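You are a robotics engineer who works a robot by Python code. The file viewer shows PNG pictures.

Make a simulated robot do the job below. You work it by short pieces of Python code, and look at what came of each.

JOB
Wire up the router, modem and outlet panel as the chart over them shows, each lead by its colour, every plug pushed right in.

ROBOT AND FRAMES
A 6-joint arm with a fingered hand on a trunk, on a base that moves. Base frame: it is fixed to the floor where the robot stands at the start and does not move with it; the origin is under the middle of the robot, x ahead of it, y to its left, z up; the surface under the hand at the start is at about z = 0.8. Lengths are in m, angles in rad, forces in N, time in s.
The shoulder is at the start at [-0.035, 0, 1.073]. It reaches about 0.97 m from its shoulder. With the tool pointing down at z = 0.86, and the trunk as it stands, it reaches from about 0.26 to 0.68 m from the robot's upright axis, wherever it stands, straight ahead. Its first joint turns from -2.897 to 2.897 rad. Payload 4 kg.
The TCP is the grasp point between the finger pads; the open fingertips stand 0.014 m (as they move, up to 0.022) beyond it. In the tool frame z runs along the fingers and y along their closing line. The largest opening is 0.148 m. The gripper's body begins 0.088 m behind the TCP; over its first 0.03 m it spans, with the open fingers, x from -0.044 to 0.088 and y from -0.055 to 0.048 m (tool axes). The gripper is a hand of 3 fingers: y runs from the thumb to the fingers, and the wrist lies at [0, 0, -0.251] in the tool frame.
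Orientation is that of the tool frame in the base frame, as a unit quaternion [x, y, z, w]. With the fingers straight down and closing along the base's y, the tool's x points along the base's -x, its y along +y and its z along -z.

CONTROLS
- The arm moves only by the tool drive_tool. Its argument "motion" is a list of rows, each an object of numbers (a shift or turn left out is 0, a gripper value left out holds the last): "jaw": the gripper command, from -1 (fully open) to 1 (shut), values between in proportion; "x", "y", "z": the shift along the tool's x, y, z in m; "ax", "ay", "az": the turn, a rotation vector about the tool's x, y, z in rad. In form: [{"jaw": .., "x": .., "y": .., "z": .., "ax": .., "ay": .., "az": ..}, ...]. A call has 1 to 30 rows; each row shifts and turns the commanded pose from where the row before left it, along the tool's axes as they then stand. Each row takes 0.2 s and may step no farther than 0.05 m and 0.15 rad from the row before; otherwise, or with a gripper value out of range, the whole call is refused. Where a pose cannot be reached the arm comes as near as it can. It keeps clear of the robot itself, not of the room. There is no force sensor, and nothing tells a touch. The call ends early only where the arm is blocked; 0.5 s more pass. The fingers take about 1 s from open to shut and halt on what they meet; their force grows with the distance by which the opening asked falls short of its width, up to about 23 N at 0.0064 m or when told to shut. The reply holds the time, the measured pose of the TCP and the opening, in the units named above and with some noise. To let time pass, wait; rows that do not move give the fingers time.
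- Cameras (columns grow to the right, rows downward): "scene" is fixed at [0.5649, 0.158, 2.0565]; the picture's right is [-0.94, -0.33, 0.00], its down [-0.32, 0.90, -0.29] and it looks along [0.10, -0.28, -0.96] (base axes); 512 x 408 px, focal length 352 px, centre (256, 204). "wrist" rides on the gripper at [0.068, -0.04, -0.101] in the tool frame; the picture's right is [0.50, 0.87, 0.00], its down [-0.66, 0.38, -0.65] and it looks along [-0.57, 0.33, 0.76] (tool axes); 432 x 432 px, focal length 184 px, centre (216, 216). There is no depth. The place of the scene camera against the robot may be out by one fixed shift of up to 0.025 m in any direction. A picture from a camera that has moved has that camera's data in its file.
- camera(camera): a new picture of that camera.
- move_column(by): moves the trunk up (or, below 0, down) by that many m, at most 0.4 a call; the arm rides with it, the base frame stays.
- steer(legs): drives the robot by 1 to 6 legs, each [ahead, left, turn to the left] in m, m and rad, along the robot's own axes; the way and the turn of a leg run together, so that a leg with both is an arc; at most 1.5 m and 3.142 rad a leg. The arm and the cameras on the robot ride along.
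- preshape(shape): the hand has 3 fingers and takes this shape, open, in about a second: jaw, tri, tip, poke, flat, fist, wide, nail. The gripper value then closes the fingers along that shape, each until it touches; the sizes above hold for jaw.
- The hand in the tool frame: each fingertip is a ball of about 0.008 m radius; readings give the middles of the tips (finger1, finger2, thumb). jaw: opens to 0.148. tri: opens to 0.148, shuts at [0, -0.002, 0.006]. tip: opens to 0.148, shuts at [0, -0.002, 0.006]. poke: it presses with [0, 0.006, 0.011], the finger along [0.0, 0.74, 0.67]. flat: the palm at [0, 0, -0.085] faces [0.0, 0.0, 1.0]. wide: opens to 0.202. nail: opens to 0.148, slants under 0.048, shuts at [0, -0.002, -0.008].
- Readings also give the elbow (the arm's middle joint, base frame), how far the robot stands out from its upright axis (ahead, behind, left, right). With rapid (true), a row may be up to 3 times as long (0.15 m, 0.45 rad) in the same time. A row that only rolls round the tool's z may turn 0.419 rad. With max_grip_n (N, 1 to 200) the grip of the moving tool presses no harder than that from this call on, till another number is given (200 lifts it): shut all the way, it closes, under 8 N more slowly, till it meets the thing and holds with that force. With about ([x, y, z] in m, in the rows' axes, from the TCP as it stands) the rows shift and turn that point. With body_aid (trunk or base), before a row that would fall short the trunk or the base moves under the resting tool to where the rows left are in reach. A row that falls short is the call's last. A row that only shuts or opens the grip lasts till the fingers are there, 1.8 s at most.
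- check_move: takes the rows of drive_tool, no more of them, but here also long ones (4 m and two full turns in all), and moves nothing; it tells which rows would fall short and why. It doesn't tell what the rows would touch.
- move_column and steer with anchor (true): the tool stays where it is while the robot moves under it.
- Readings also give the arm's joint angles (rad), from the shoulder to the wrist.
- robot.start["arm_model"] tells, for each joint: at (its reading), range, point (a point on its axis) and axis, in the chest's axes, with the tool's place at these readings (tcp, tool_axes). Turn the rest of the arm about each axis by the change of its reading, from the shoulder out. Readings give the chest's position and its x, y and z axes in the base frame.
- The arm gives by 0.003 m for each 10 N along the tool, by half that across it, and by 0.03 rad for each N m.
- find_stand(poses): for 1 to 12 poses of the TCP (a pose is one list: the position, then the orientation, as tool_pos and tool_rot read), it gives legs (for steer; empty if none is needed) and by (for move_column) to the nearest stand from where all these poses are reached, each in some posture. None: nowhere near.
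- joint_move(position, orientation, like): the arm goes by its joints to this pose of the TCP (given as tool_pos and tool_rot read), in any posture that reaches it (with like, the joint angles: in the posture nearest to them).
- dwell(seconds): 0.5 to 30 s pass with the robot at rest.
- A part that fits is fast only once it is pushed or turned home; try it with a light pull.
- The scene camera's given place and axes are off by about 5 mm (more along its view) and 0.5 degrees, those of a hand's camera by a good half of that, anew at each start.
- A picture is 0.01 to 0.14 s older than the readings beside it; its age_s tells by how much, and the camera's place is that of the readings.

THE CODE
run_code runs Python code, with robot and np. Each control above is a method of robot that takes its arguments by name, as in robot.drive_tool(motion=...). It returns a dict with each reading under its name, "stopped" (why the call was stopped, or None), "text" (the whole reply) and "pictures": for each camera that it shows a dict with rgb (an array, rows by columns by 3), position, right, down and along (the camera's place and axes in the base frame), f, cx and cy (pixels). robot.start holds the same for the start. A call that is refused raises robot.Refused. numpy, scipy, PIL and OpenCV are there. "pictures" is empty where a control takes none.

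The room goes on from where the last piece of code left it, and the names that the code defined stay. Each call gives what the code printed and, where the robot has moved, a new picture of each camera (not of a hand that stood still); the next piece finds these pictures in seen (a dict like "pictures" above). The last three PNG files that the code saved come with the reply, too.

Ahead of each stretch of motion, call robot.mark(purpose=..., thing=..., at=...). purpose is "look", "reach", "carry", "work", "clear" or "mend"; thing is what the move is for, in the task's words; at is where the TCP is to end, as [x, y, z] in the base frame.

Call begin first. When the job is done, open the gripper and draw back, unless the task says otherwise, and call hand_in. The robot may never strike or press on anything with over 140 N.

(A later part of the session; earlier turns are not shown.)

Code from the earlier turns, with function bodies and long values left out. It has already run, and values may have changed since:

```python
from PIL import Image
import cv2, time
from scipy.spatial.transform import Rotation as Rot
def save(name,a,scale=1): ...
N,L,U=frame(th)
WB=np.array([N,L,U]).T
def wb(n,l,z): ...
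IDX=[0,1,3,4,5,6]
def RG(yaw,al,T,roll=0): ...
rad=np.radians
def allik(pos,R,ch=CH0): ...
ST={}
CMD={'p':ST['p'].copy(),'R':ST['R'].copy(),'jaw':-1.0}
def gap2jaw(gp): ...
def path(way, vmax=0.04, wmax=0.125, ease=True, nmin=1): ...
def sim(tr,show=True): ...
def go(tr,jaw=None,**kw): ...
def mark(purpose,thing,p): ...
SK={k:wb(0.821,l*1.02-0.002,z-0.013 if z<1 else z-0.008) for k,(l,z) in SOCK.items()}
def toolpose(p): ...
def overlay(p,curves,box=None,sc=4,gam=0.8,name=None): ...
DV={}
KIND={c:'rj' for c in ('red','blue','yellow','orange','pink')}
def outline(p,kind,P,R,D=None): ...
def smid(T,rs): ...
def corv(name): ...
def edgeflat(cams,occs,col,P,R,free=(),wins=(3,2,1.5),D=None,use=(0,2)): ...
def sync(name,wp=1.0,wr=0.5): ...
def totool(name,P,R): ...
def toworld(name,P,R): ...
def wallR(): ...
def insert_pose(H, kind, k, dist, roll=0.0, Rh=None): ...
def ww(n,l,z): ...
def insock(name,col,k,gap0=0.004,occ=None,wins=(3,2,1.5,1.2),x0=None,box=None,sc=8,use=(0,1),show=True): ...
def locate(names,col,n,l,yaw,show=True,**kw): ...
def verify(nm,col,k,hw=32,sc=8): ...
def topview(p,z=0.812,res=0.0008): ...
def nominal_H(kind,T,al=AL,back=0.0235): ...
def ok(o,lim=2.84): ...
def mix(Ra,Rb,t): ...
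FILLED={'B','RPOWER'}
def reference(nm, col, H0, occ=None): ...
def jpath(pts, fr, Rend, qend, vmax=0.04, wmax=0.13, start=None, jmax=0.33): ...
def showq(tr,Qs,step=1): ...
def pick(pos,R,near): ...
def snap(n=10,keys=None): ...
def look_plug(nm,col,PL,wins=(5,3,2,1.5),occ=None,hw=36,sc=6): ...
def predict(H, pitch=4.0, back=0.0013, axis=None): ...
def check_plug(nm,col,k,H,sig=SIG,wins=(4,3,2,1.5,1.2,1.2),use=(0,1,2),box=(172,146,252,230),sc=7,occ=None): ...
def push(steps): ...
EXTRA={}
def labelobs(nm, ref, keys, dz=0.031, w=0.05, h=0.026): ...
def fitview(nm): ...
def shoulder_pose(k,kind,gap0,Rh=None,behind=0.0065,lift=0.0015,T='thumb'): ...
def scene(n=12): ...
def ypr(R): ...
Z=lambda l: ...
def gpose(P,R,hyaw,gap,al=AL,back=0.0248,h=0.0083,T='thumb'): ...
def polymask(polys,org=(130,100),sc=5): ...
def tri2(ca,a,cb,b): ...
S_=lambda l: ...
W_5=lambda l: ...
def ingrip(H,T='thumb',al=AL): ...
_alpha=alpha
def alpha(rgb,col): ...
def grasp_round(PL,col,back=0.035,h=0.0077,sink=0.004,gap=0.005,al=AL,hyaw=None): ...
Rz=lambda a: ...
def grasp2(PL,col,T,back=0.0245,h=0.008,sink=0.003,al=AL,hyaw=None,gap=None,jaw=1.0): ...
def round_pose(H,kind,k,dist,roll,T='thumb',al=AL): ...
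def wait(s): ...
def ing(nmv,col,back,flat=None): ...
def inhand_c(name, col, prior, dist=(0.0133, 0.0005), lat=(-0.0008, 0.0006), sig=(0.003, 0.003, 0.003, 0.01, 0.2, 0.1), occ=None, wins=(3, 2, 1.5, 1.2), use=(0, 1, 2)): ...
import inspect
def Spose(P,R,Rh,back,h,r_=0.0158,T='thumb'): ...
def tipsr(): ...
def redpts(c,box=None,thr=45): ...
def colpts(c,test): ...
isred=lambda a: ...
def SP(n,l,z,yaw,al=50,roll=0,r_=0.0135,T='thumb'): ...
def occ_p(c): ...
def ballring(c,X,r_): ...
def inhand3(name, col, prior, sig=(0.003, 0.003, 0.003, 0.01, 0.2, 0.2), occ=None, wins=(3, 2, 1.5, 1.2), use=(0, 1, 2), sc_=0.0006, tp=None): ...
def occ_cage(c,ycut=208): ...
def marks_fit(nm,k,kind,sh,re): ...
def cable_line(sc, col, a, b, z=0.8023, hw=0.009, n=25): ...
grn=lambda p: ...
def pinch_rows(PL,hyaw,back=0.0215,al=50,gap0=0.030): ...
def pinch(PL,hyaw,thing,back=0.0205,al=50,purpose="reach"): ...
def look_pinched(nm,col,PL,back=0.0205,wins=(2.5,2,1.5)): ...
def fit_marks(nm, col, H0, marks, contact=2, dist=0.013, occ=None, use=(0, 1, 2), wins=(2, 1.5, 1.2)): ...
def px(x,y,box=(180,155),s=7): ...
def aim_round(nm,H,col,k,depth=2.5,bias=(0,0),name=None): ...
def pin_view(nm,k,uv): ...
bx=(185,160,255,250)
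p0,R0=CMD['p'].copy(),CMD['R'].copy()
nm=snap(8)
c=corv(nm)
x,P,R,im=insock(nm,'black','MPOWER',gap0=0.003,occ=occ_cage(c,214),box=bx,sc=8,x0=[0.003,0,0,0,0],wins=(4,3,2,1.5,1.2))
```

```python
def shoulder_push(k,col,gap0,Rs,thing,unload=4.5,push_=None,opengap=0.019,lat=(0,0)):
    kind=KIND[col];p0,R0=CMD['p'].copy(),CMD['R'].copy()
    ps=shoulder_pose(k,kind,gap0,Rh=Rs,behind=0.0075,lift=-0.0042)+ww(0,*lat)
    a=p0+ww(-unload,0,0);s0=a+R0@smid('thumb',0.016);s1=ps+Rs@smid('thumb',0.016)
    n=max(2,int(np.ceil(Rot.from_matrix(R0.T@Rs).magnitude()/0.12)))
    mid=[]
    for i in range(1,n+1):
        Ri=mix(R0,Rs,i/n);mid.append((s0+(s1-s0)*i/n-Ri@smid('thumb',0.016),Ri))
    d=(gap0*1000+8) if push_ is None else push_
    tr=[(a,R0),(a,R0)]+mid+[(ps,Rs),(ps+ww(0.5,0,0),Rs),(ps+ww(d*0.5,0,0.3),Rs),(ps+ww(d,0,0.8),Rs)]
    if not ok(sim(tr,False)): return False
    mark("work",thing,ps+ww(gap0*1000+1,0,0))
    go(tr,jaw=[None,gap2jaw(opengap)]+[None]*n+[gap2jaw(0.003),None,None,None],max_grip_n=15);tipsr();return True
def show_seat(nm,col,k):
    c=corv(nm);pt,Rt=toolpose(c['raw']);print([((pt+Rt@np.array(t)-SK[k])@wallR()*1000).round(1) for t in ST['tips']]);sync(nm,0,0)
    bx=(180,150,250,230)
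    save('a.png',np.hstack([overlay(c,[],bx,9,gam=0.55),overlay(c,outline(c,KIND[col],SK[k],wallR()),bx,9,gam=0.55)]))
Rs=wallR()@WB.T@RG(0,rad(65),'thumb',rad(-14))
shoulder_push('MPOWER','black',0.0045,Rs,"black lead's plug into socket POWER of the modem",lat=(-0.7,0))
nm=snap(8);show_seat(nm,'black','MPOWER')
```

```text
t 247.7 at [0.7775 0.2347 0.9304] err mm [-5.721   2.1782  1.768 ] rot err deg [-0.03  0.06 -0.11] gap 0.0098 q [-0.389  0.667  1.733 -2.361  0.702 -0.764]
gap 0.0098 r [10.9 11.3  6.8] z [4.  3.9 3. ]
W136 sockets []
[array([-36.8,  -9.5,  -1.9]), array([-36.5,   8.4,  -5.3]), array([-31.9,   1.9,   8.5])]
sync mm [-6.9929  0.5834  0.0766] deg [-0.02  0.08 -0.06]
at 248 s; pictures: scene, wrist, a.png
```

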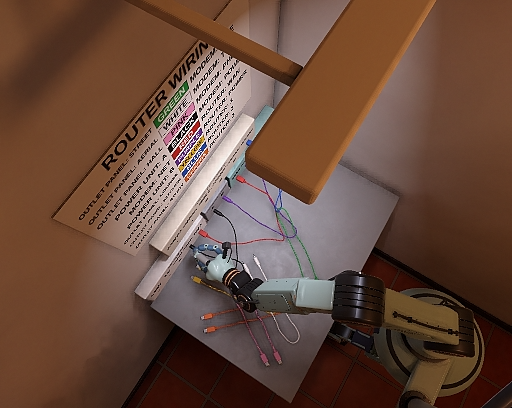

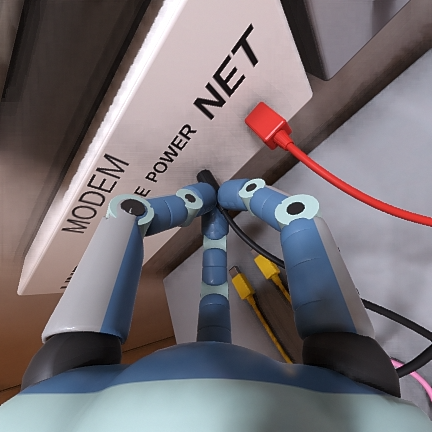

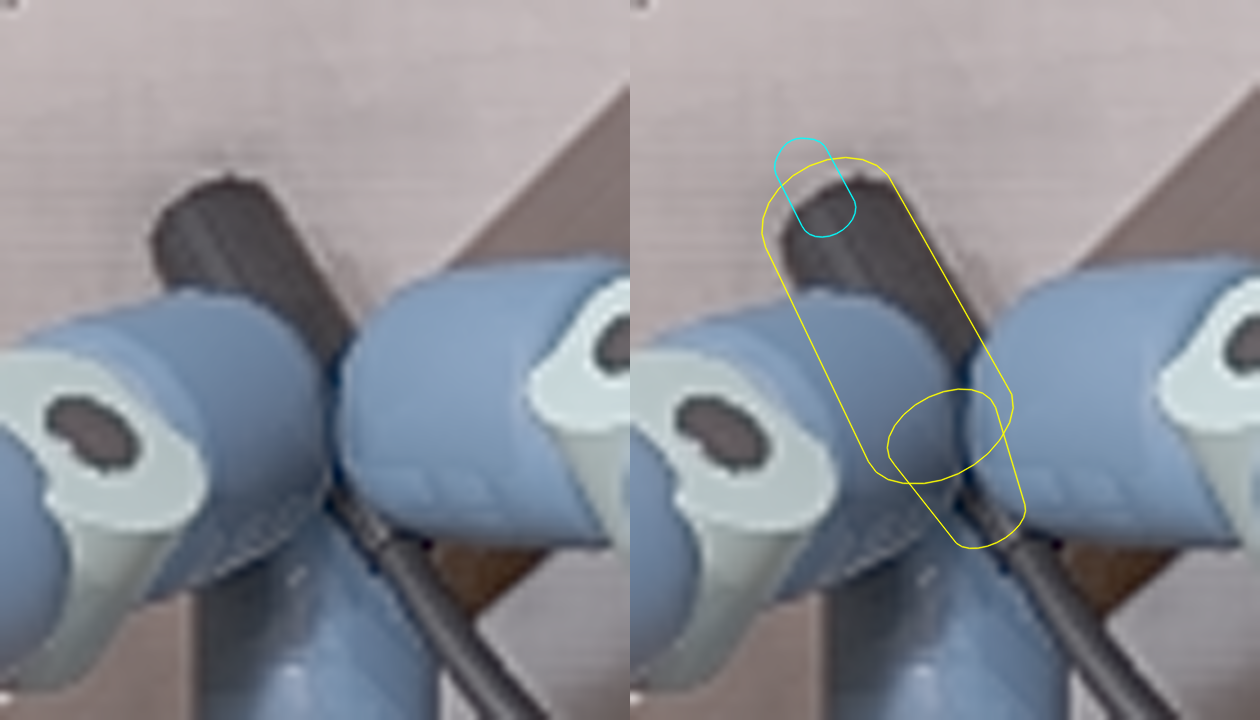

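```python
for k in ['W131','W133','W135','W136']:
    insock(k,'red','NET',gap0=0.0,show=False)
```

```text
W131 NET gap mm 0.8 +- 0.25 yaw,pitch up [-0.1 -4.7] [0.2 1.1] off [-0.19  0.18] n 156 rms 0.26
W133 NET gap mm 1.15 +- 0.17 yaw,pitch up [-0.4 -4.5] [0.3 1.5] off [-0.18  0.24] n 163 rms 0.25
W135 NET gap mm 0.85 +- 0.12 yaw,pitch up [ 0.2 -1.1] [0.3 1.3] off [ 0.75 -0.1 ] n 171 rms 0.25
W136 NET gap mm 2.19 +- 0.32 yaw,pitch up [ 0.1 -0.7] [0.2 0.7] off [-0.34  0.09] n 142 rms 0.19
at 248 s; pictures: none, as the robot has not moved
```

```python
print(labelobs(nm,'W131',['NET','MPOWER']),DV[nm]);insock(nm,'red','NET',gap0=0.0,show=False);show_seat(nm,'black','MPOWER')
```

```text
2 [ 0.0002 -0.0001 -0.0002 -0.0008 -0.0009  0.0002]
W136 NET gap mm 0.64 +- 0.32 yaw,pitch up [ 0.2 -0.3] [0.2 0.7] off [-0.3   0.37] n 142 rms 0.2
[array([-35.7,  -9.4,  -1.2]), array([-35.4,   8.5,  -4.6]), array([-30.8,   1.9,   9.1])]
sync mm [-5.8979  0.6827  0.6811] deg [-0.02  0.08 -0.06]
at 248 s; pictures: a.png
```

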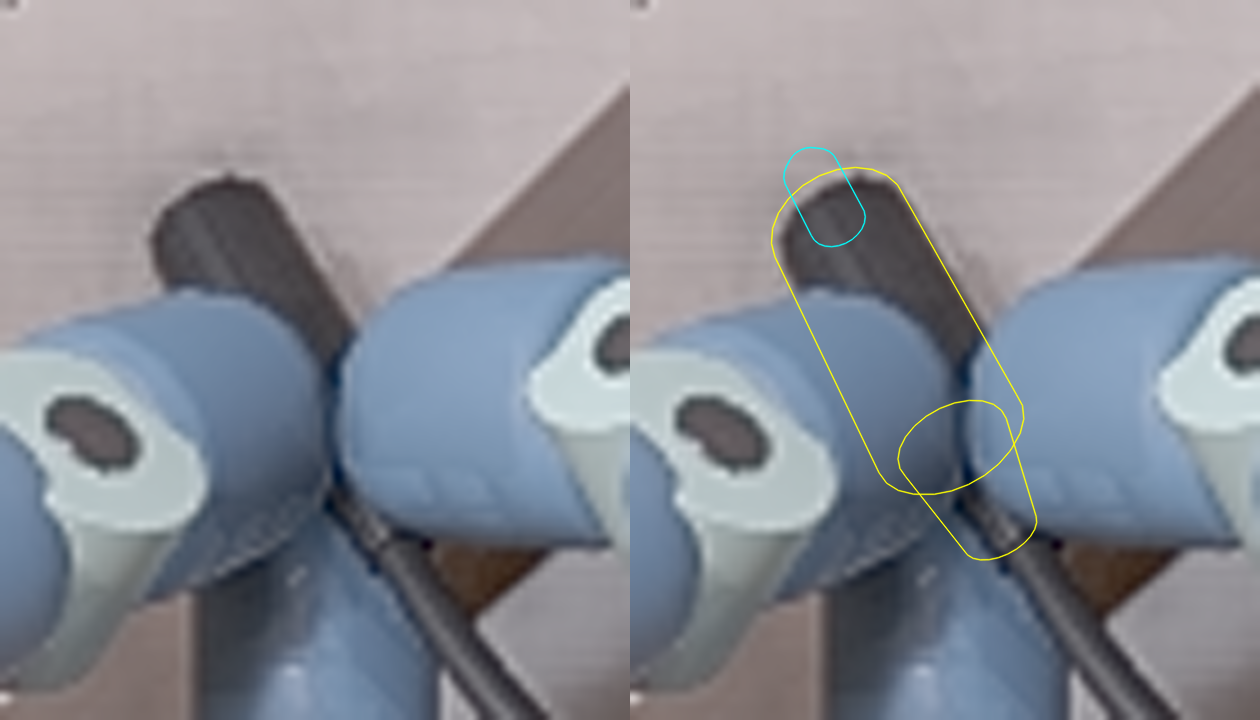

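```python
push([(1.5,-0.5,-0.3),(3.2,-0.5,-0.3)]);tipsr()
nm=snap(8);labelobs(nm,'W131',['NET','MPOWER']);insock(nm,'red','NET',gap0=0.0,show=False);show_seat(nm,'black','MPOWER')
```

```text
t 248.3 at [0.779  0.2354 0.9295] err mm [-7.4323  3.3018  1.168 ] rot err deg [-0.16  0.11  0.1 ] gap 0.0099 q [-0.386  0.67   1.726 -2.361  0.696 -0.768]
gap 0.0099 r [10.9 10.6  6.8] z [4.  4.2 3. ]
W137 sockets []
W137 NET gap mm 0.34 +- 0.3 yaw,pitch up [ 0.5 -1.1] [0.2 0.7] off [-0.12  0.26] n 142 rms 0.21
[array([-33.7,  -9.5,  -1.3]), array([-32.9,   8. ,  -4.1]), array([-28.9,   1.9,   9.1])]
sync mm [-7.1447  1.0873  0.9576] deg [-0.09  0.1   0.14]
at 248 s; pictures: scene, wrist, a.png
```

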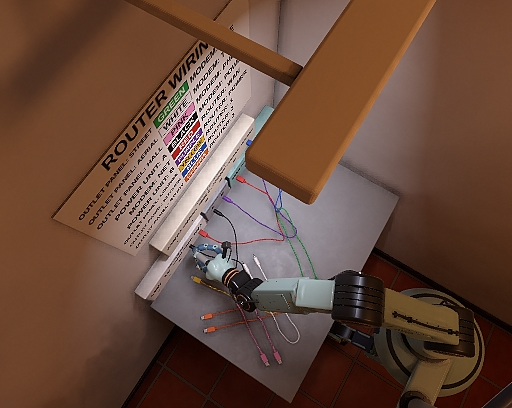

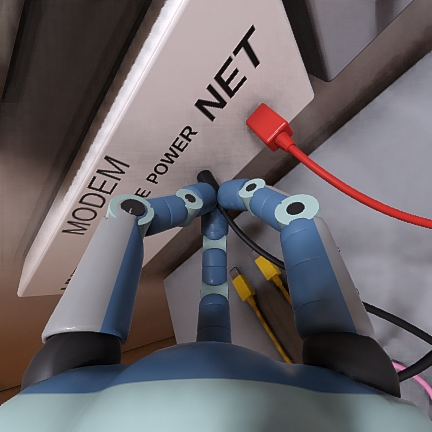

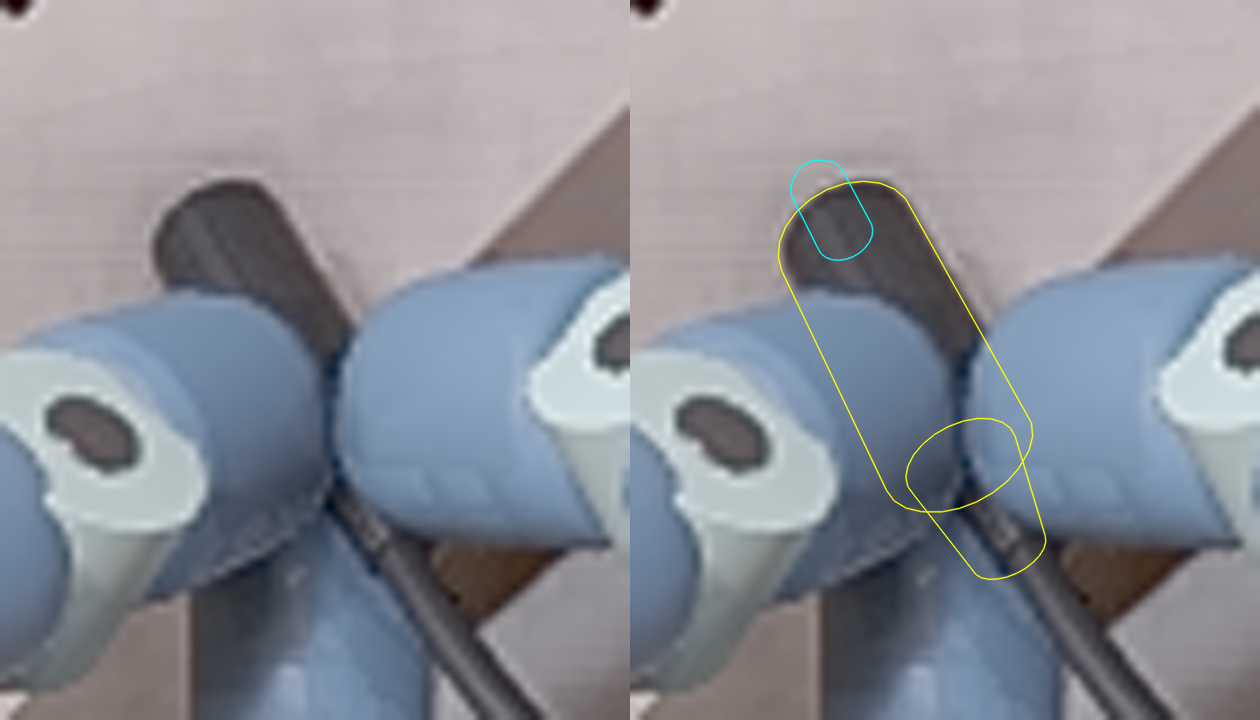

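```python
push([(2.2,0,0)]);tipsr()
nm=snap(8);labelobs(nm,'W131',['NET','MPOWER']);insock(nm,'red','NET',gap0=0.0,show=False);show_seat(nm,'black','MPOWER')
```

```text
t 248.7 at [0.7795 0.2353 0.9293] err mm [-9.1977  3.1782  0.968 ] rot err deg [-0.16  0.11  0.1 ] gap 0.0103 q [-0.386  0.672  1.723 -2.36   0.695 -0.768]
gap 0.0103 r [10.9 10.6  6.8] z [4.  4.2 3. ]
W138 sockets []
W138 NET gap mm 0.41 +- 0.31 yaw,pitch up [ 0.4 -0.4] [0.2 0.7] off [-0.14  0.39] n 142 rms 0.2
[array([-33.4,  -9.6,  -1.4]), array([-32.6,   7.9,  -4.3]), array([-28.5,   1.8,   9. ])]
sync mm [-9.0133  0.9788  0.8266] deg [-0.09  0.11  0.14]
at 249 s; pictures: scene, wrist, a.png
```

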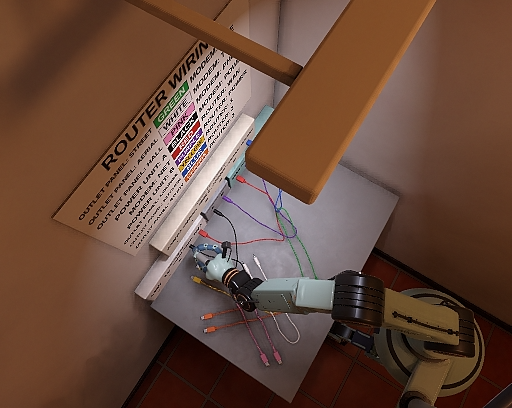

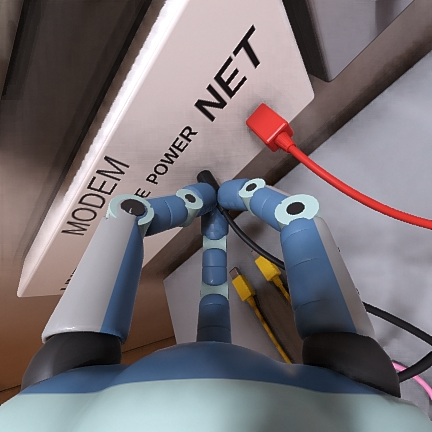

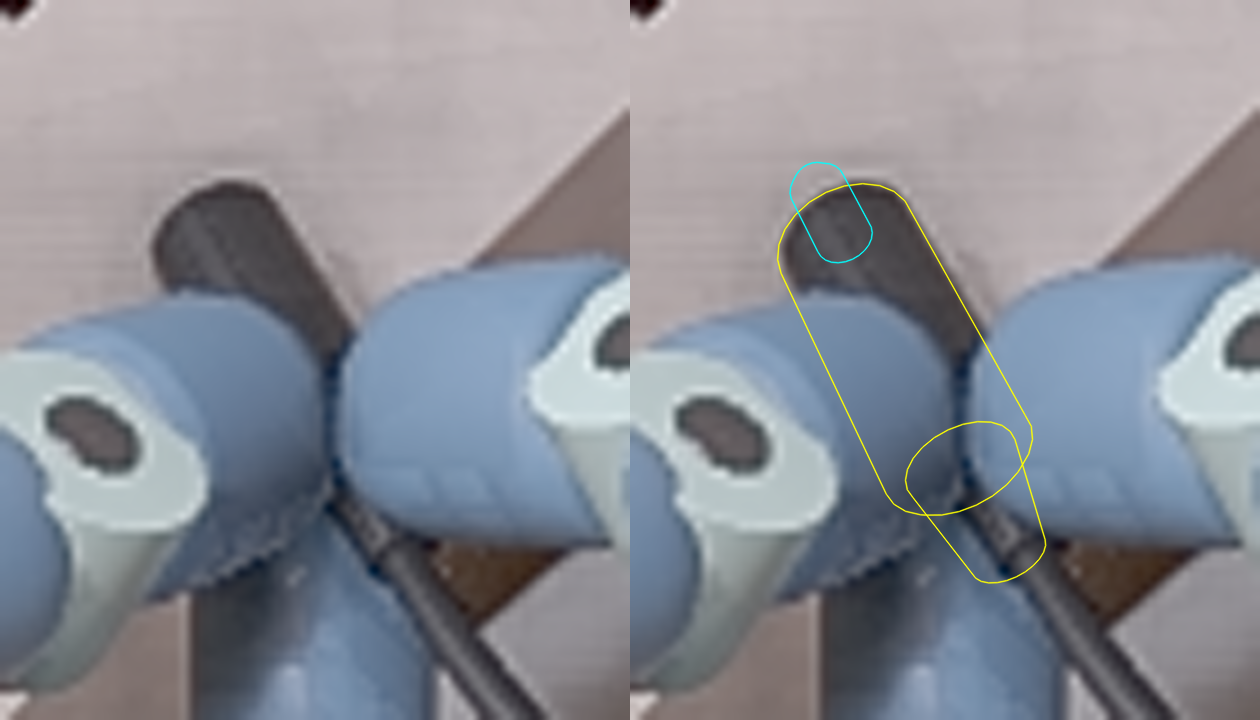

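```python
p0,R0=CMD['p'].copy(),CMD['R'].copy();a=p0+ww(-11,0.8,0.5)
mark("work","light pull on black lead's plug",a)
go([(p0+ww(-8,0.8,0.5),R0),(a,R0)])
pb,Rb=SP(0.745,0.275,0.945,1,56,-6,r_=0.024)
mark("clear","black lead's plug",pb)
tr=[(a+ww(-1,0,0),R0),(a+ww(-7,3,16),R0),(0.5*(a+pb)+U*0.016,mix(R0,Rb,0.55)),(pb,Rb)]
print(ok(sim(tr,True)))
go(tr,jaw=gap2jaw(0.034),max_grip_n=200)
FILLED.add('MPOWER')
nm=snap(8);c=corv(nm)
labelobs(nm,'W131',['NET','MPOWER'])
save('a.png',verify(nm,'black','MPOWER'));save('b.png',c['rgb'],2)
sc=scene(10);save('c.png',topview(sc,0.805))
```

```text
t 249.4 at [0.7777 0.2332 0.929 ] err mm [0.0212 0.417  0.168 ] rot err deg [ 0.12 -0.18 -0.1 ] gap 0.0092 q [-0.389  0.663  1.742 -2.368  0.71  -0.754]
[[-0.39  0.66  1.75 -2.37  0.71 -0.75  0.    0.78  0.23  0.93  0.55  0.26  1.03]
 [-0.4   0.62  1.77 -2.34  0.7  -0.78  0.    0.77  0.24  0.94  0.54  0.26  1.05]
 [-0.43  0.57  1.75 -2.17  0.58 -0.89  0.    0.76  0.25  0.96  0.54  0.27  1.08]
 [-0.46  0.54  1.74 -2.01  0.52 -0.96  0.    0.75  0.28  0.96  0.54  0.29  1.1 ]]
True
t 251.4 at [0.748  0.2781 0.9572] err mm [ 1.1132  1.6962 -0.9195] rot err deg [ 0.09 -0.19  0.02] gap 0.0339 q [-0.461  0.548  1.735 -2.018  0.517 -0.958]
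W139 sockets ['LINE', 'PHONE']
label NET poor 0.34
at 251 s; pictures: scene, wrist, a.png, b.png, c.png
```

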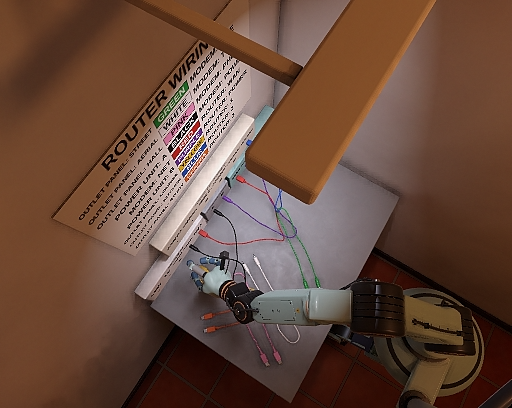

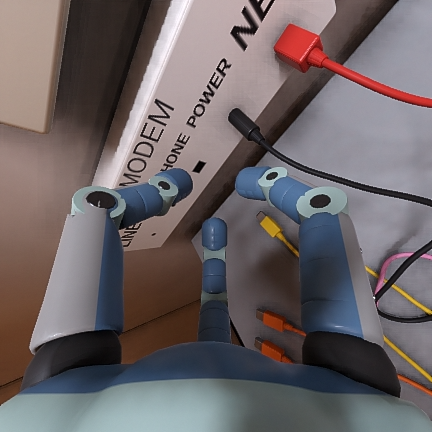

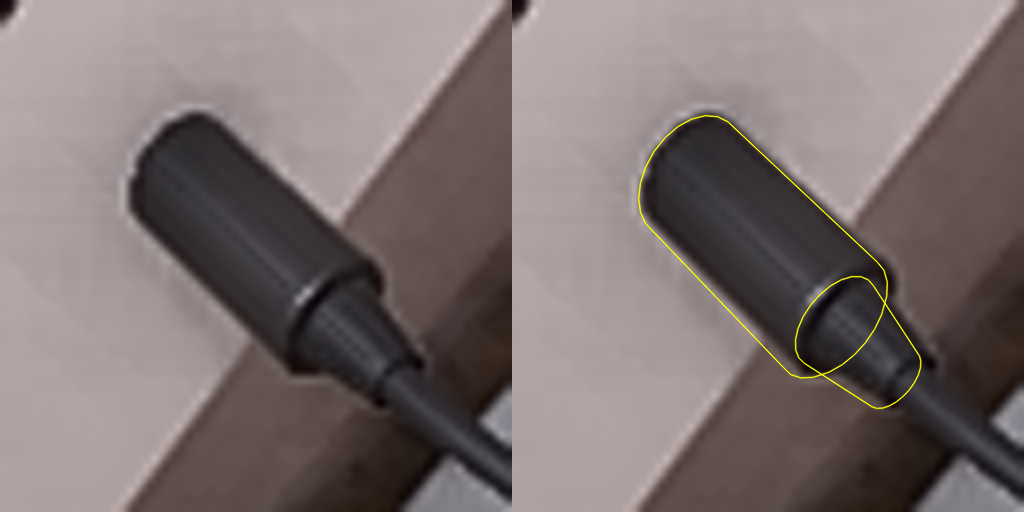

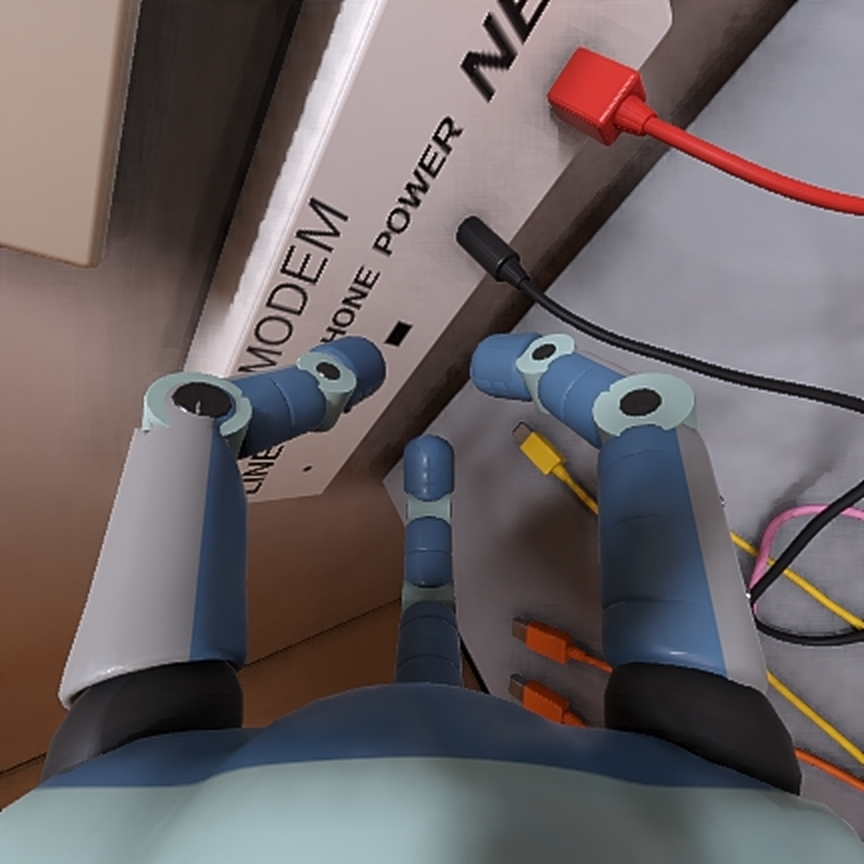

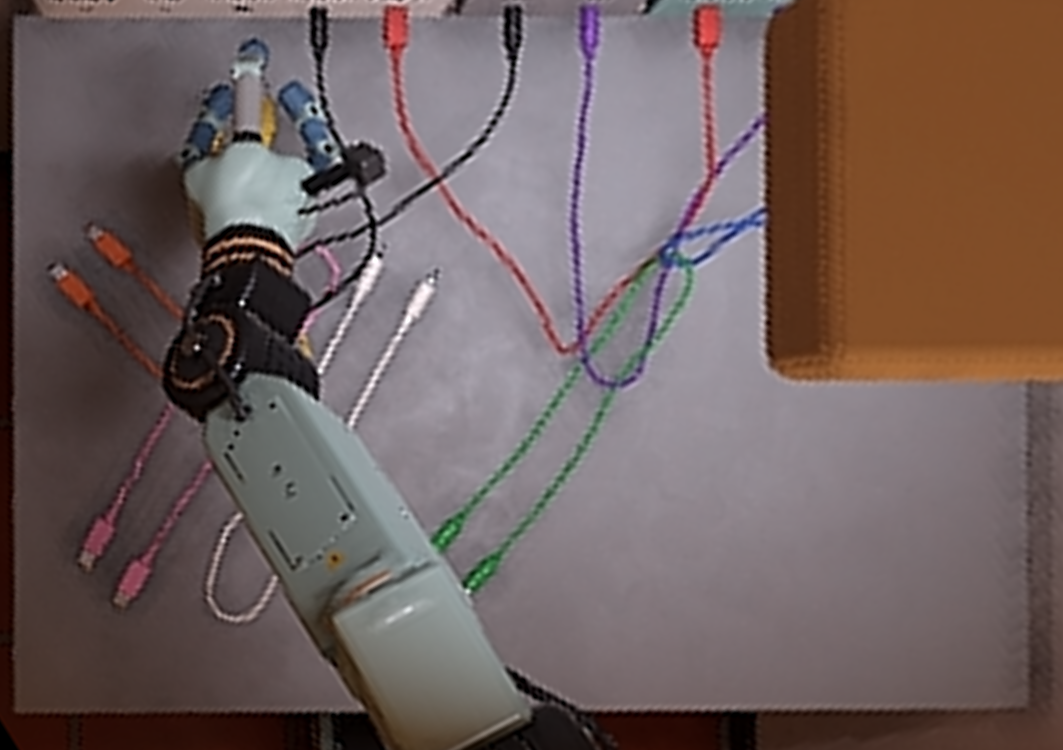

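```python
Y1=locate(['W138'],'yellow',0.772,0.270,3);ia=np.array(Image.open('a.png'))
Y2=locate(['W139'],'yellow',0.767,0.312,3);ib=np.array(Image.open('a.png'))
save('a.png',np.hstack([ia,ib]))
sync(nm)
pg,Rg=gpose(*Y1,ypr(Y1[1])[0],0.028)
print([q[IDX].round(2).tolist() for q in allik(pg,Rg,ST['ch'])])
for k in ('1','LOUNGE'):
    print(k,[q[IDX].round(2).tolist() for q in allik(*insert_pose(nominal_H('rj','thumb'),'rj',k,0.015),ST['ch'])])
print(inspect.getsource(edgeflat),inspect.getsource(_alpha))
```

```text
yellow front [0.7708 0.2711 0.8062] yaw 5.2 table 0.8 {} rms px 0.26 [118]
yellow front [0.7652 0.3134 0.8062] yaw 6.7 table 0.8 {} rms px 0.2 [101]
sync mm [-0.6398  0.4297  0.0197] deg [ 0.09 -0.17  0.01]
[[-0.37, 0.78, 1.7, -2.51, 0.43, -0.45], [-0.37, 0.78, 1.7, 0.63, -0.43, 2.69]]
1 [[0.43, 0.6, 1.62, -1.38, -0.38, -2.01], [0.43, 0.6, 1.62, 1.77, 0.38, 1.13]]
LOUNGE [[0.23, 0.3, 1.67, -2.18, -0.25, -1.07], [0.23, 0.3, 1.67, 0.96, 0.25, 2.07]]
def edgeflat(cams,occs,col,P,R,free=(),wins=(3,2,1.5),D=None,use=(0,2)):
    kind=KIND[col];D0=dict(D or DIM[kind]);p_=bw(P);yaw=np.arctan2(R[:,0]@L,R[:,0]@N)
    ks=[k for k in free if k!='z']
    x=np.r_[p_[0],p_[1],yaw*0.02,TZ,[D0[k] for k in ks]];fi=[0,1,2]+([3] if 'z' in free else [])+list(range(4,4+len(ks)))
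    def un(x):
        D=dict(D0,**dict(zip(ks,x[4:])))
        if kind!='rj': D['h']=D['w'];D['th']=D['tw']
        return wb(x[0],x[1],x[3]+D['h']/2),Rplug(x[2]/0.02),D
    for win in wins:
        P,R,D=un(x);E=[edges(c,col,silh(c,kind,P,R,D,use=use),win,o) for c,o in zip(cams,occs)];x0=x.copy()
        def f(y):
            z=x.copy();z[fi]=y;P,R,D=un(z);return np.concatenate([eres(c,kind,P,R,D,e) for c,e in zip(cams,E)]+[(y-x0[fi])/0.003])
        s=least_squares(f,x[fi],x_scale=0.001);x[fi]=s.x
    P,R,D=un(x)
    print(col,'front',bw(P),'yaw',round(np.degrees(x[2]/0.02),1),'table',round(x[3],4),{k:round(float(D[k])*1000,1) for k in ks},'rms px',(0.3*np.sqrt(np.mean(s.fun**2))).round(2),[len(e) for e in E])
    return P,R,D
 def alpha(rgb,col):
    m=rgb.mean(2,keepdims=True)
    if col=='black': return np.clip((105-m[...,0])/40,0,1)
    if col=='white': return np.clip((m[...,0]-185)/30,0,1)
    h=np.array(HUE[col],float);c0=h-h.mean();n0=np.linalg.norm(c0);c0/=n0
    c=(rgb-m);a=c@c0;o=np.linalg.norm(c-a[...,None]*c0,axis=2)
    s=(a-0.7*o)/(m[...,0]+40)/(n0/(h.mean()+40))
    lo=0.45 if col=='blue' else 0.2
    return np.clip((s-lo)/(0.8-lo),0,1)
at 251 s; pictures: a.png
```

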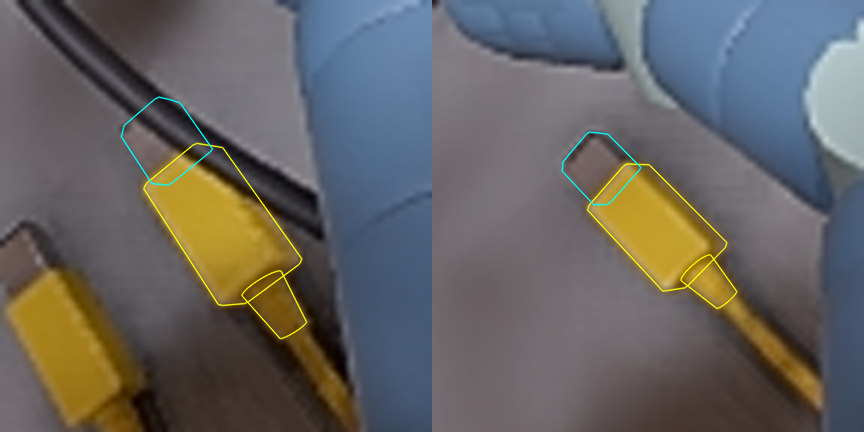

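```python
pg,Rg=gpose(*Y1,5,0.028)
ph=pg+ww(0,-6,24)
tr=path([(ph+ww(0,14,55),mix(CMD['R'],Rg,0.7)),(ph,Rg)],vmax=0.04)
if ok(sim(tr,True)):
    mark("reach","yellow lead's plug",pg)
    go(tr,jaw=gap2jaw(0.028))
    nm=snap(8)
    Y1=look_plug(nm,'yellow',Y1);sync(nm)
    save('b.png',corv(nm)['rgb'],2)
```

```text
[[-0.45  0.57  1.74 -2.07  0.48 -0.9   0.    0.75  0.28  0.94  0.54  0.28  1.08]
 [-0.42  0.62  1.73 -2.17  0.43 -0.79  0.    0.75  0.28  0.91  0.55  0.27  1.06]
 [-0.39  0.67  1.72 -2.31  0.41 -0.65  0.    0.75  0.27  0.88  0.55  0.26  1.03]
 [-0.37  0.71  1.72 -2.42  0.4  -0.54  0.    0.75  0.27  0.85  0.56  0.25  1.01]
 [-0.36  0.72  1.72 -2.47  0.4  -0.5   0.    0.75  0.26  0.84  0.56  0.25  1.01]]
t 252.9 at [0.749  0.2621 0.8433] err mm [ 0.2239 -0.9226 -1.0972] rot err deg [-0.06 -0.09 -0.19] gap 0.0278 q [-0.361  0.724  1.719 -2.477  0.407 -0.496]
W140 sockets ['LINE', 'TV', 'PHONE']
yellow front [0.7713 0.2719 0.8062] yaw 5.5 table 0.8 {} rms px 0.22 [55]
sync mm [-0.445  -1.0554 -1.1243] deg [-0.03 -0.08 -0.1 ]
at 253 s; pictures: scene, wrist, a.png, b.png
```

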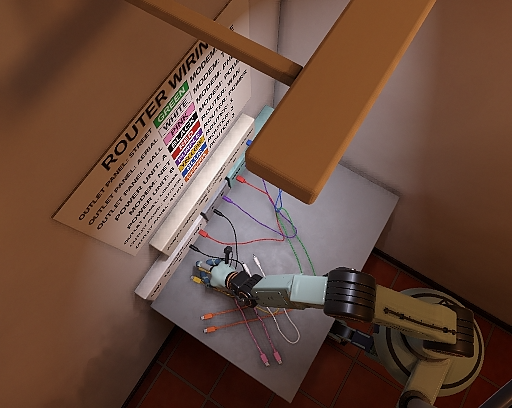

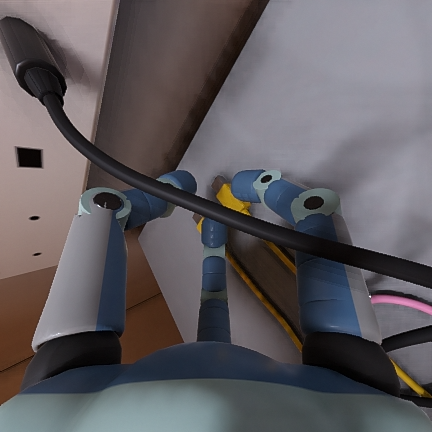

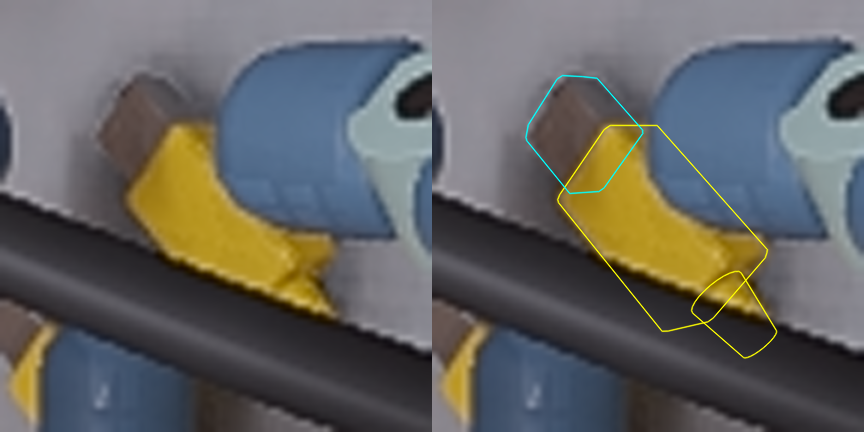

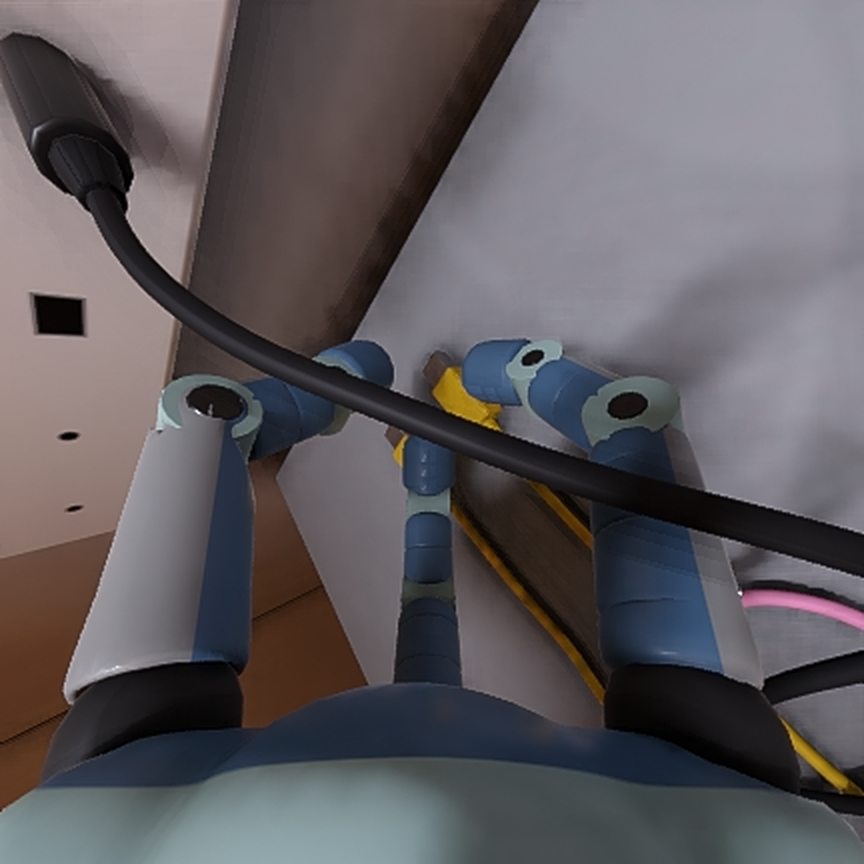

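```python
def grasp_rj(PL,col,gap=0.028,back=0.0245,h=0.0083,sink=0.003,hyaw=None,settle=3):
    yaw=ypr(PL[1])[0] if hyaw is None else hyaw
    pg,Rg=gpose(*PL,yaw,gap,back=back,h=h);d=CMD['p']-pg;dz=d[2];d[2]=0
    tr=([(pg+d*0.25+U*0.020,mix(CMD['R'],Rg,0.8))] if dz>0.028 else [])+[(pg+U*0.010,Rg),(pg+U*0.002,Rg),(pg,Rg)];n=len(tr)
    tr+=[(pg-U*sink,Rg)]*(2+settle)
    if not ok(sim(tr,False)): return False
    mark("reach",col+" lead's plug",pg);go(tr,jaw=[None]*n+[1.0]*(2+settle),max_grip_n=200);tipsr();return True
grasp_rj(Y1,'yellow',settle=1)
nm=snap(8);c=corv(nm)
def darkocc(c,thr=60):
    return cv2.dilate((c['rgb'].mean(-1)<thr).astype(np.uint8),np.ones((3,3),np.uint8)).astype(bool)
save('b.png',overlay(c,[],(165,140,275,250),8,gam=0.6))
REF=reference(nm,'yellow',totool(nm,*Y1));ingrip(REF['flat']);ingrip(REF['free'])
box=(180,155,260,235)
save('a.png',np.hstack([overlay(c,[],box,7,gam=0.6),overlay(c,outline(c,'rj',*toworld(nm,*REF['flat'])),box,7,gam=0.6)]))
```

```text
t 254.6 at [0.7494 0.2712 0.8198] err mm [-0.1072  1.4201  2.4028] rot err deg [-0.33 -0.13 -0.1 ] gap 0.0069 q [-0.368  0.784  1.688 -2.515  0.429 -0.456]
gap 0.0069 r [18.  16.8  6.9] z [6.2 5.7 6. ]
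W141 sockets []
yellow front [0.7717 0.2723 0.8062] yaw 6.5 table 0.8 {} rms px 0.28 [109]
in hand: shift mm [-0.34 -0.6   0.86] roll,pitchdown,yaw deg [1.  3.1 1.6] n 104 rms px 0.23
plug vs hand: yaw,pitch up,roll [ 0.9 -0.1  0. ]  S in plug frame mm [-22.5  -0.4   2.4]  tips [[-22.5, -16.3, 2.0], [-21.8, 14.6, 3.0], [-12.6, -0.4, 13.9]]
plug vs hand: yaw,pitch up,roll [ 2.5 -3.2  1.1]  S in plug frame mm [-22.2   0.3   1.4]  tips [[-22.7, -15.6, 1.3], [-21.2, 15.2, 1.8], [-13.0, 0.3, 13.4]]
at 255 s; pictures: scene, wrist, b.png, a.png
```

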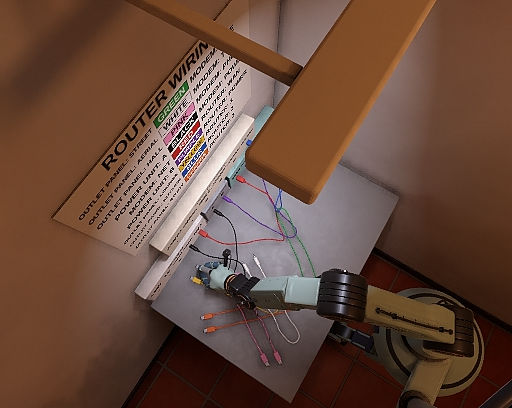

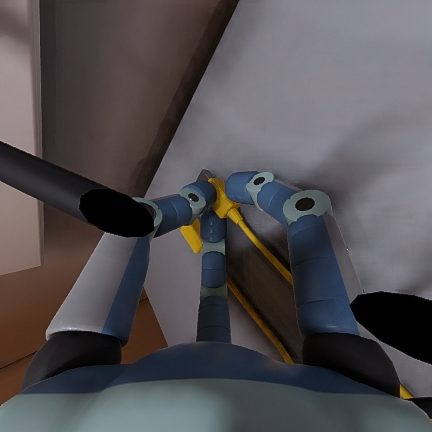

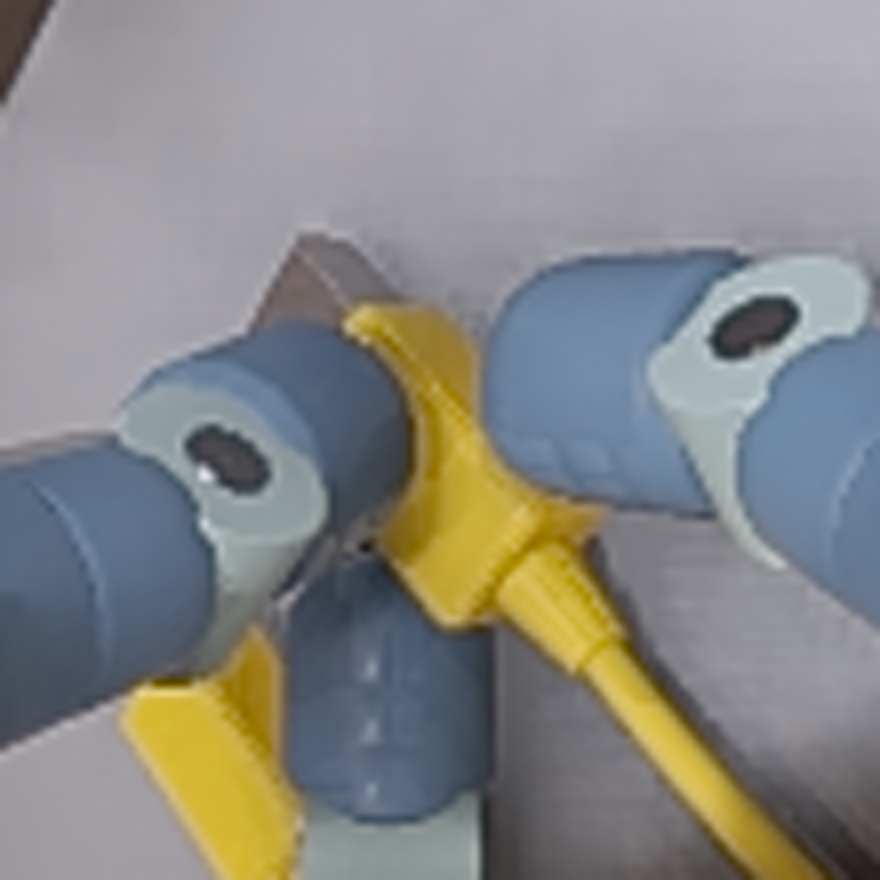

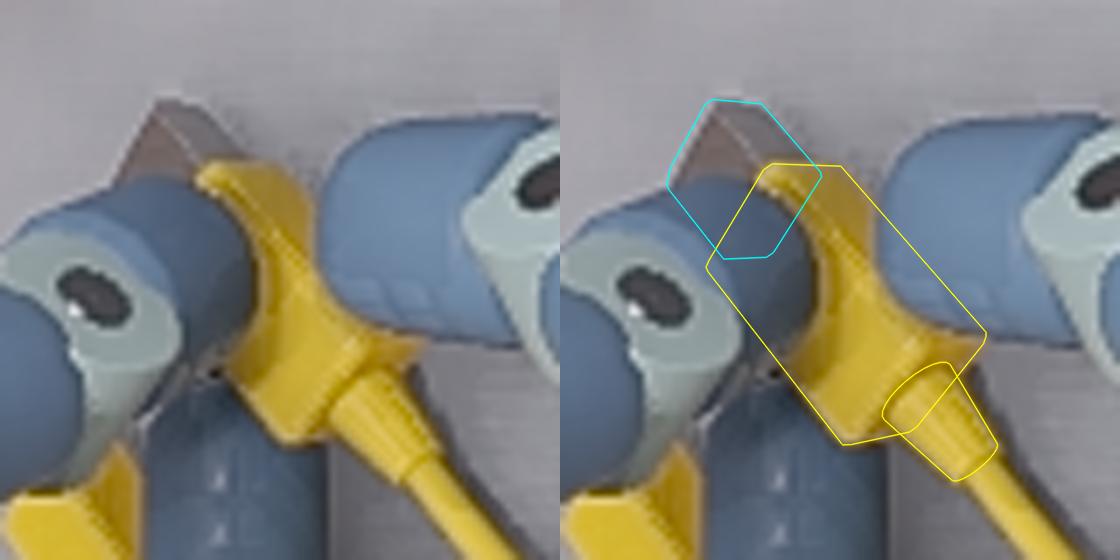

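```python
sync(nm)
HY=predict(REF['flat'])
pe,Re=insert_pose(HY,'rj','LOUNGE',0.016)
qe=pick(pe,Re,np.array([0.23,0.3,0,1.67,-2.18,-0.25,-1.07]))
p0=CMD['p'].copy()
pts=[p0+ww(0,1,10),wb(0.745,0.287,0.865),wb(0.725,0.300,0.935),wb(0.70,0.235,1.01),wb(0.705,0.08,1.07),pe+ww(-24,12,8),pe]
tr,Qs=jpath(pts,[0.0,0.04,0.12,0.3,0.65,0.97,1.0],Re,qe)
showq(tr,Qs);print([ypr(R@HY[1]).tolist() for p,R in tr])
```

```text
sync mm [ 0.8169 -0.3759  1.1869] deg [-0.18 -0.12 -0.02]
[-0.37  0.74  1.71 -2.51  0.43 -0.46] [0.749 0.274 0.839] wrist [0.56 0.25 1.  ] z [ 0.77  0.08 -0.63]
[-0.4   0.67  1.74 -2.48  0.4  -0.5 ] [0.744 0.289 0.873] wrist [0.55 0.26 1.03] z [ 0.78  0.11 -0.62]
[-0.42  0.59  1.78 -2.45  0.38 -0.54] [0.734 0.298 0.908] wrist [0.54 0.27 1.06] z [ 0.78  0.13 -0.61]
[-0.42  0.5   1.83 -2.41  0.34 -0.6 ] [0.722 0.298 0.944] wrist [0.53 0.26 1.1 ] z [ 0.78  0.15 -0.61]
[-0.4   0.41  1.88 -2.36  0.31 -0.67] [0.711 0.279 0.974] wrist [0.52 0.24 1.13] z [ 0.78  0.14 -0.61]
[-0.36  0.33  1.93 -2.3   0.27 -0.74] [0.703 0.251 0.999] wrist [0.51 0.22 1.15] z [ 0.78  0.12 -0.61]
[-0.31  0.26  1.95 -2.24  0.22 -0.82] [0.698 0.22  1.02 ] wrist [0.5  0.19 1.18] z [ 0.78  0.11 -0.62]
[-0.25  0.21  1.97 -2.17  0.17 -0.91] [0.696 0.186 1.037] wrist [0.5  0.16 1.19] z [ 0.78  0.08 -0.63]
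[-0.19  0.17  1.98 -2.11  0.12 -0.99] [0.696 0.151 1.051] wrist [0.5  0.14 1.21] z [ 0.78  0.06 -0.63]
[-0.11  0.15  1.97 -2.04  0.07 -1.08] [0.699 0.115 1.062] wrist [0.5  0.11 1.22] z [ 0.78  0.04 -0.63]
[-0.04  0.14  1.95 -1.97  0.02 -1.17] [0.705 0.078 1.07 ] wrist [0.51 0.07 1.23] z [ 0.78  0.02 -0.63]
[ 0.05  0.15  1.91 -1.89 -0.04 -1.28] [0.714 0.042 1.077] wrist [0.52 0.04 1.23] z [ 0.78  0.   -0.62]
[ 0.12  0.18  1.87 -1.8  -0.11 -1.4 ] [0.725 0.006 1.082] wrist [0.53 0.01 1.24] z [ 0.79 -0.   -0.62]
[ 0.2   0.21  1.82 -1.72 -0.17 -1.5 ] [ 0.738 -0.03   1.085] wrist [ 0.54 -0.03  1.24] z [ 0.8  -0.01 -0.6 ]
[ 0.23  0.26  1.75 -1.69 -0.19 -1.55] [ 0.755 -0.047  1.081] wrist [ 0.55 -0.04  1.23] z [ 0.81 -0.01 -0.59]
[ 0.23  0.29  1.72 -1.68 -0.2  -1.56] [ 0.766 -0.05   1.078] wrist [ 0.56 -0.05  1.22] z [ 0.81 -0.01 -0.59]
[[6.9, -3.2, 0.3], [8.6, -2.5, 0.5], [10.0, -1.8, 0.7], [11.0, -1.4, 0.8], [10.7, -1.6, 0.6], [9.8, -2.0, 0.3], [8.7, -2.5, 0.1], [7.2, -2.8, -0.1], [5.6, -3.0, -0.2], [3.9, -3.1, -0.3], [2.4, -3.1, -0.3], [1.4, -2.8, -0.2], [0.8, -2.1, -0.0], [0.3, -1.0, 0.0], [0.3, -0.3, 0.0], [0.5, 0.0, 0.0]]
at 255 s; pictures: none, as the robot has not moved
```

```python
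mark("carry","yellow lead's plug to LOUNGE",pe)
tr=[(p0+ww(0,0,5),CMD['R'].copy())]+tr
go(tr[:9]);tipsr()
sc=scene(6);save('a.png',topview(sc,0.82))
```

```text
t 256.9 at [0.697  0.1857 1.0366] err mm [ 0.6745 -0.2562 -0.0579] rot err deg [0.13 0.15 0.3 ] gap 0.0081 q [-0.25   0.209  1.965 -2.169  0.162 -0.915]
gap 0.0081 r [14.9 13.4  2.7] z [4.9 5.  3.5]
at 257 s; pictures: scene, wrist, a.png
```

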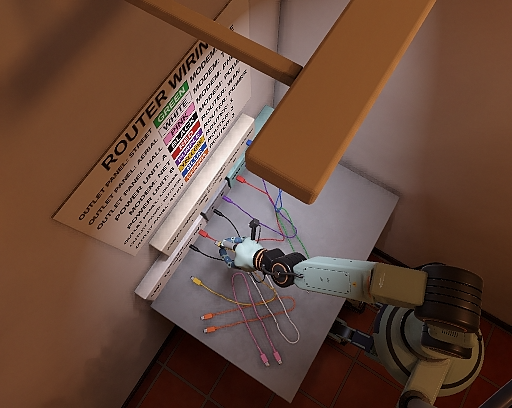

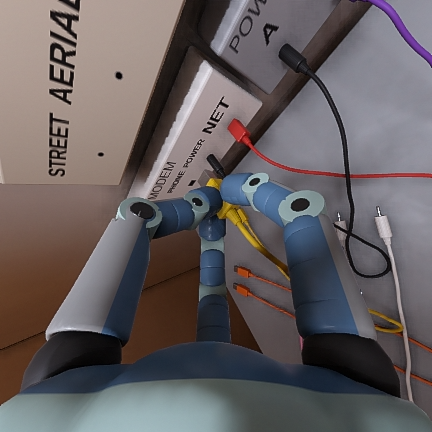

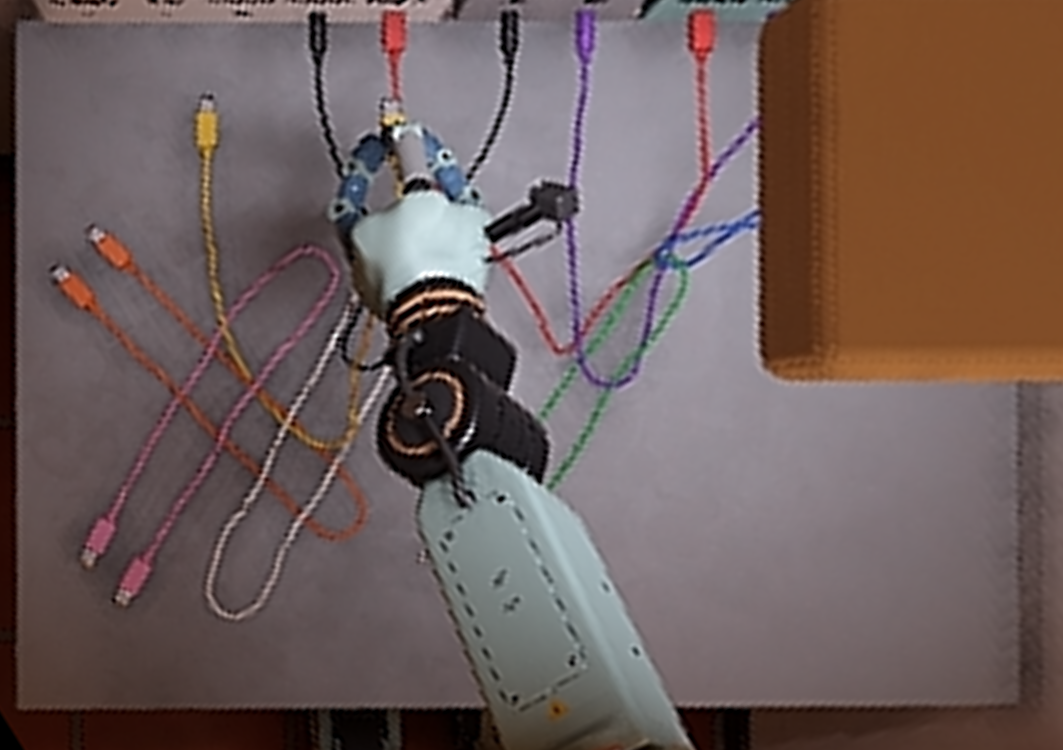

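```python
go(tr[9:]);tipsr()
nm=snap(8)
Hn,HU=check_plug(nm,'yellow','LOUNGE',HY,wins=(5,4,3,2,1.5,1.2));ingrip(HU)
sc=scene(6);save('b.png',topview(sc,0.82))
```

```text
t 259.3 at [ 0.7668 -0.0483  1.0781] err mm [1.2691 1.6457 0.4822] rot err deg [-0.03  0.06 -0.08] gap 0.007 q [ 0.227  0.298  1.716 -1.705 -0.195 -1.527]
gap 0.007 r [14.9 13.4  2.7] z [4.9 5.  3.5]
W142 sockets ['LOUNGE', '1']
in hand: shift mm [-0.04 -0.66  1.54] roll,pitchdown,yaw deg [-0.2  4.1 -1.8] n 99 rms px 0.23
W142 tip-socket mm (in,left,up) [-15.27  -1.13  -0.79] yaw,pitch up,roll deg [-3.3 -1.2 -1.3]
plug vs hand: yaw,pitch up,roll [-2.5 -5.1 -1.5]  S in plug frame mm [-21.4  -0.4   1.7]  tips [[-20.5, -14.0, 3.4], [-20.3, 12.2, 5.8], [-17.0, -0.8, 12.0]]
at 267 s; pictures: scene, wrist, a.png, b.png
```

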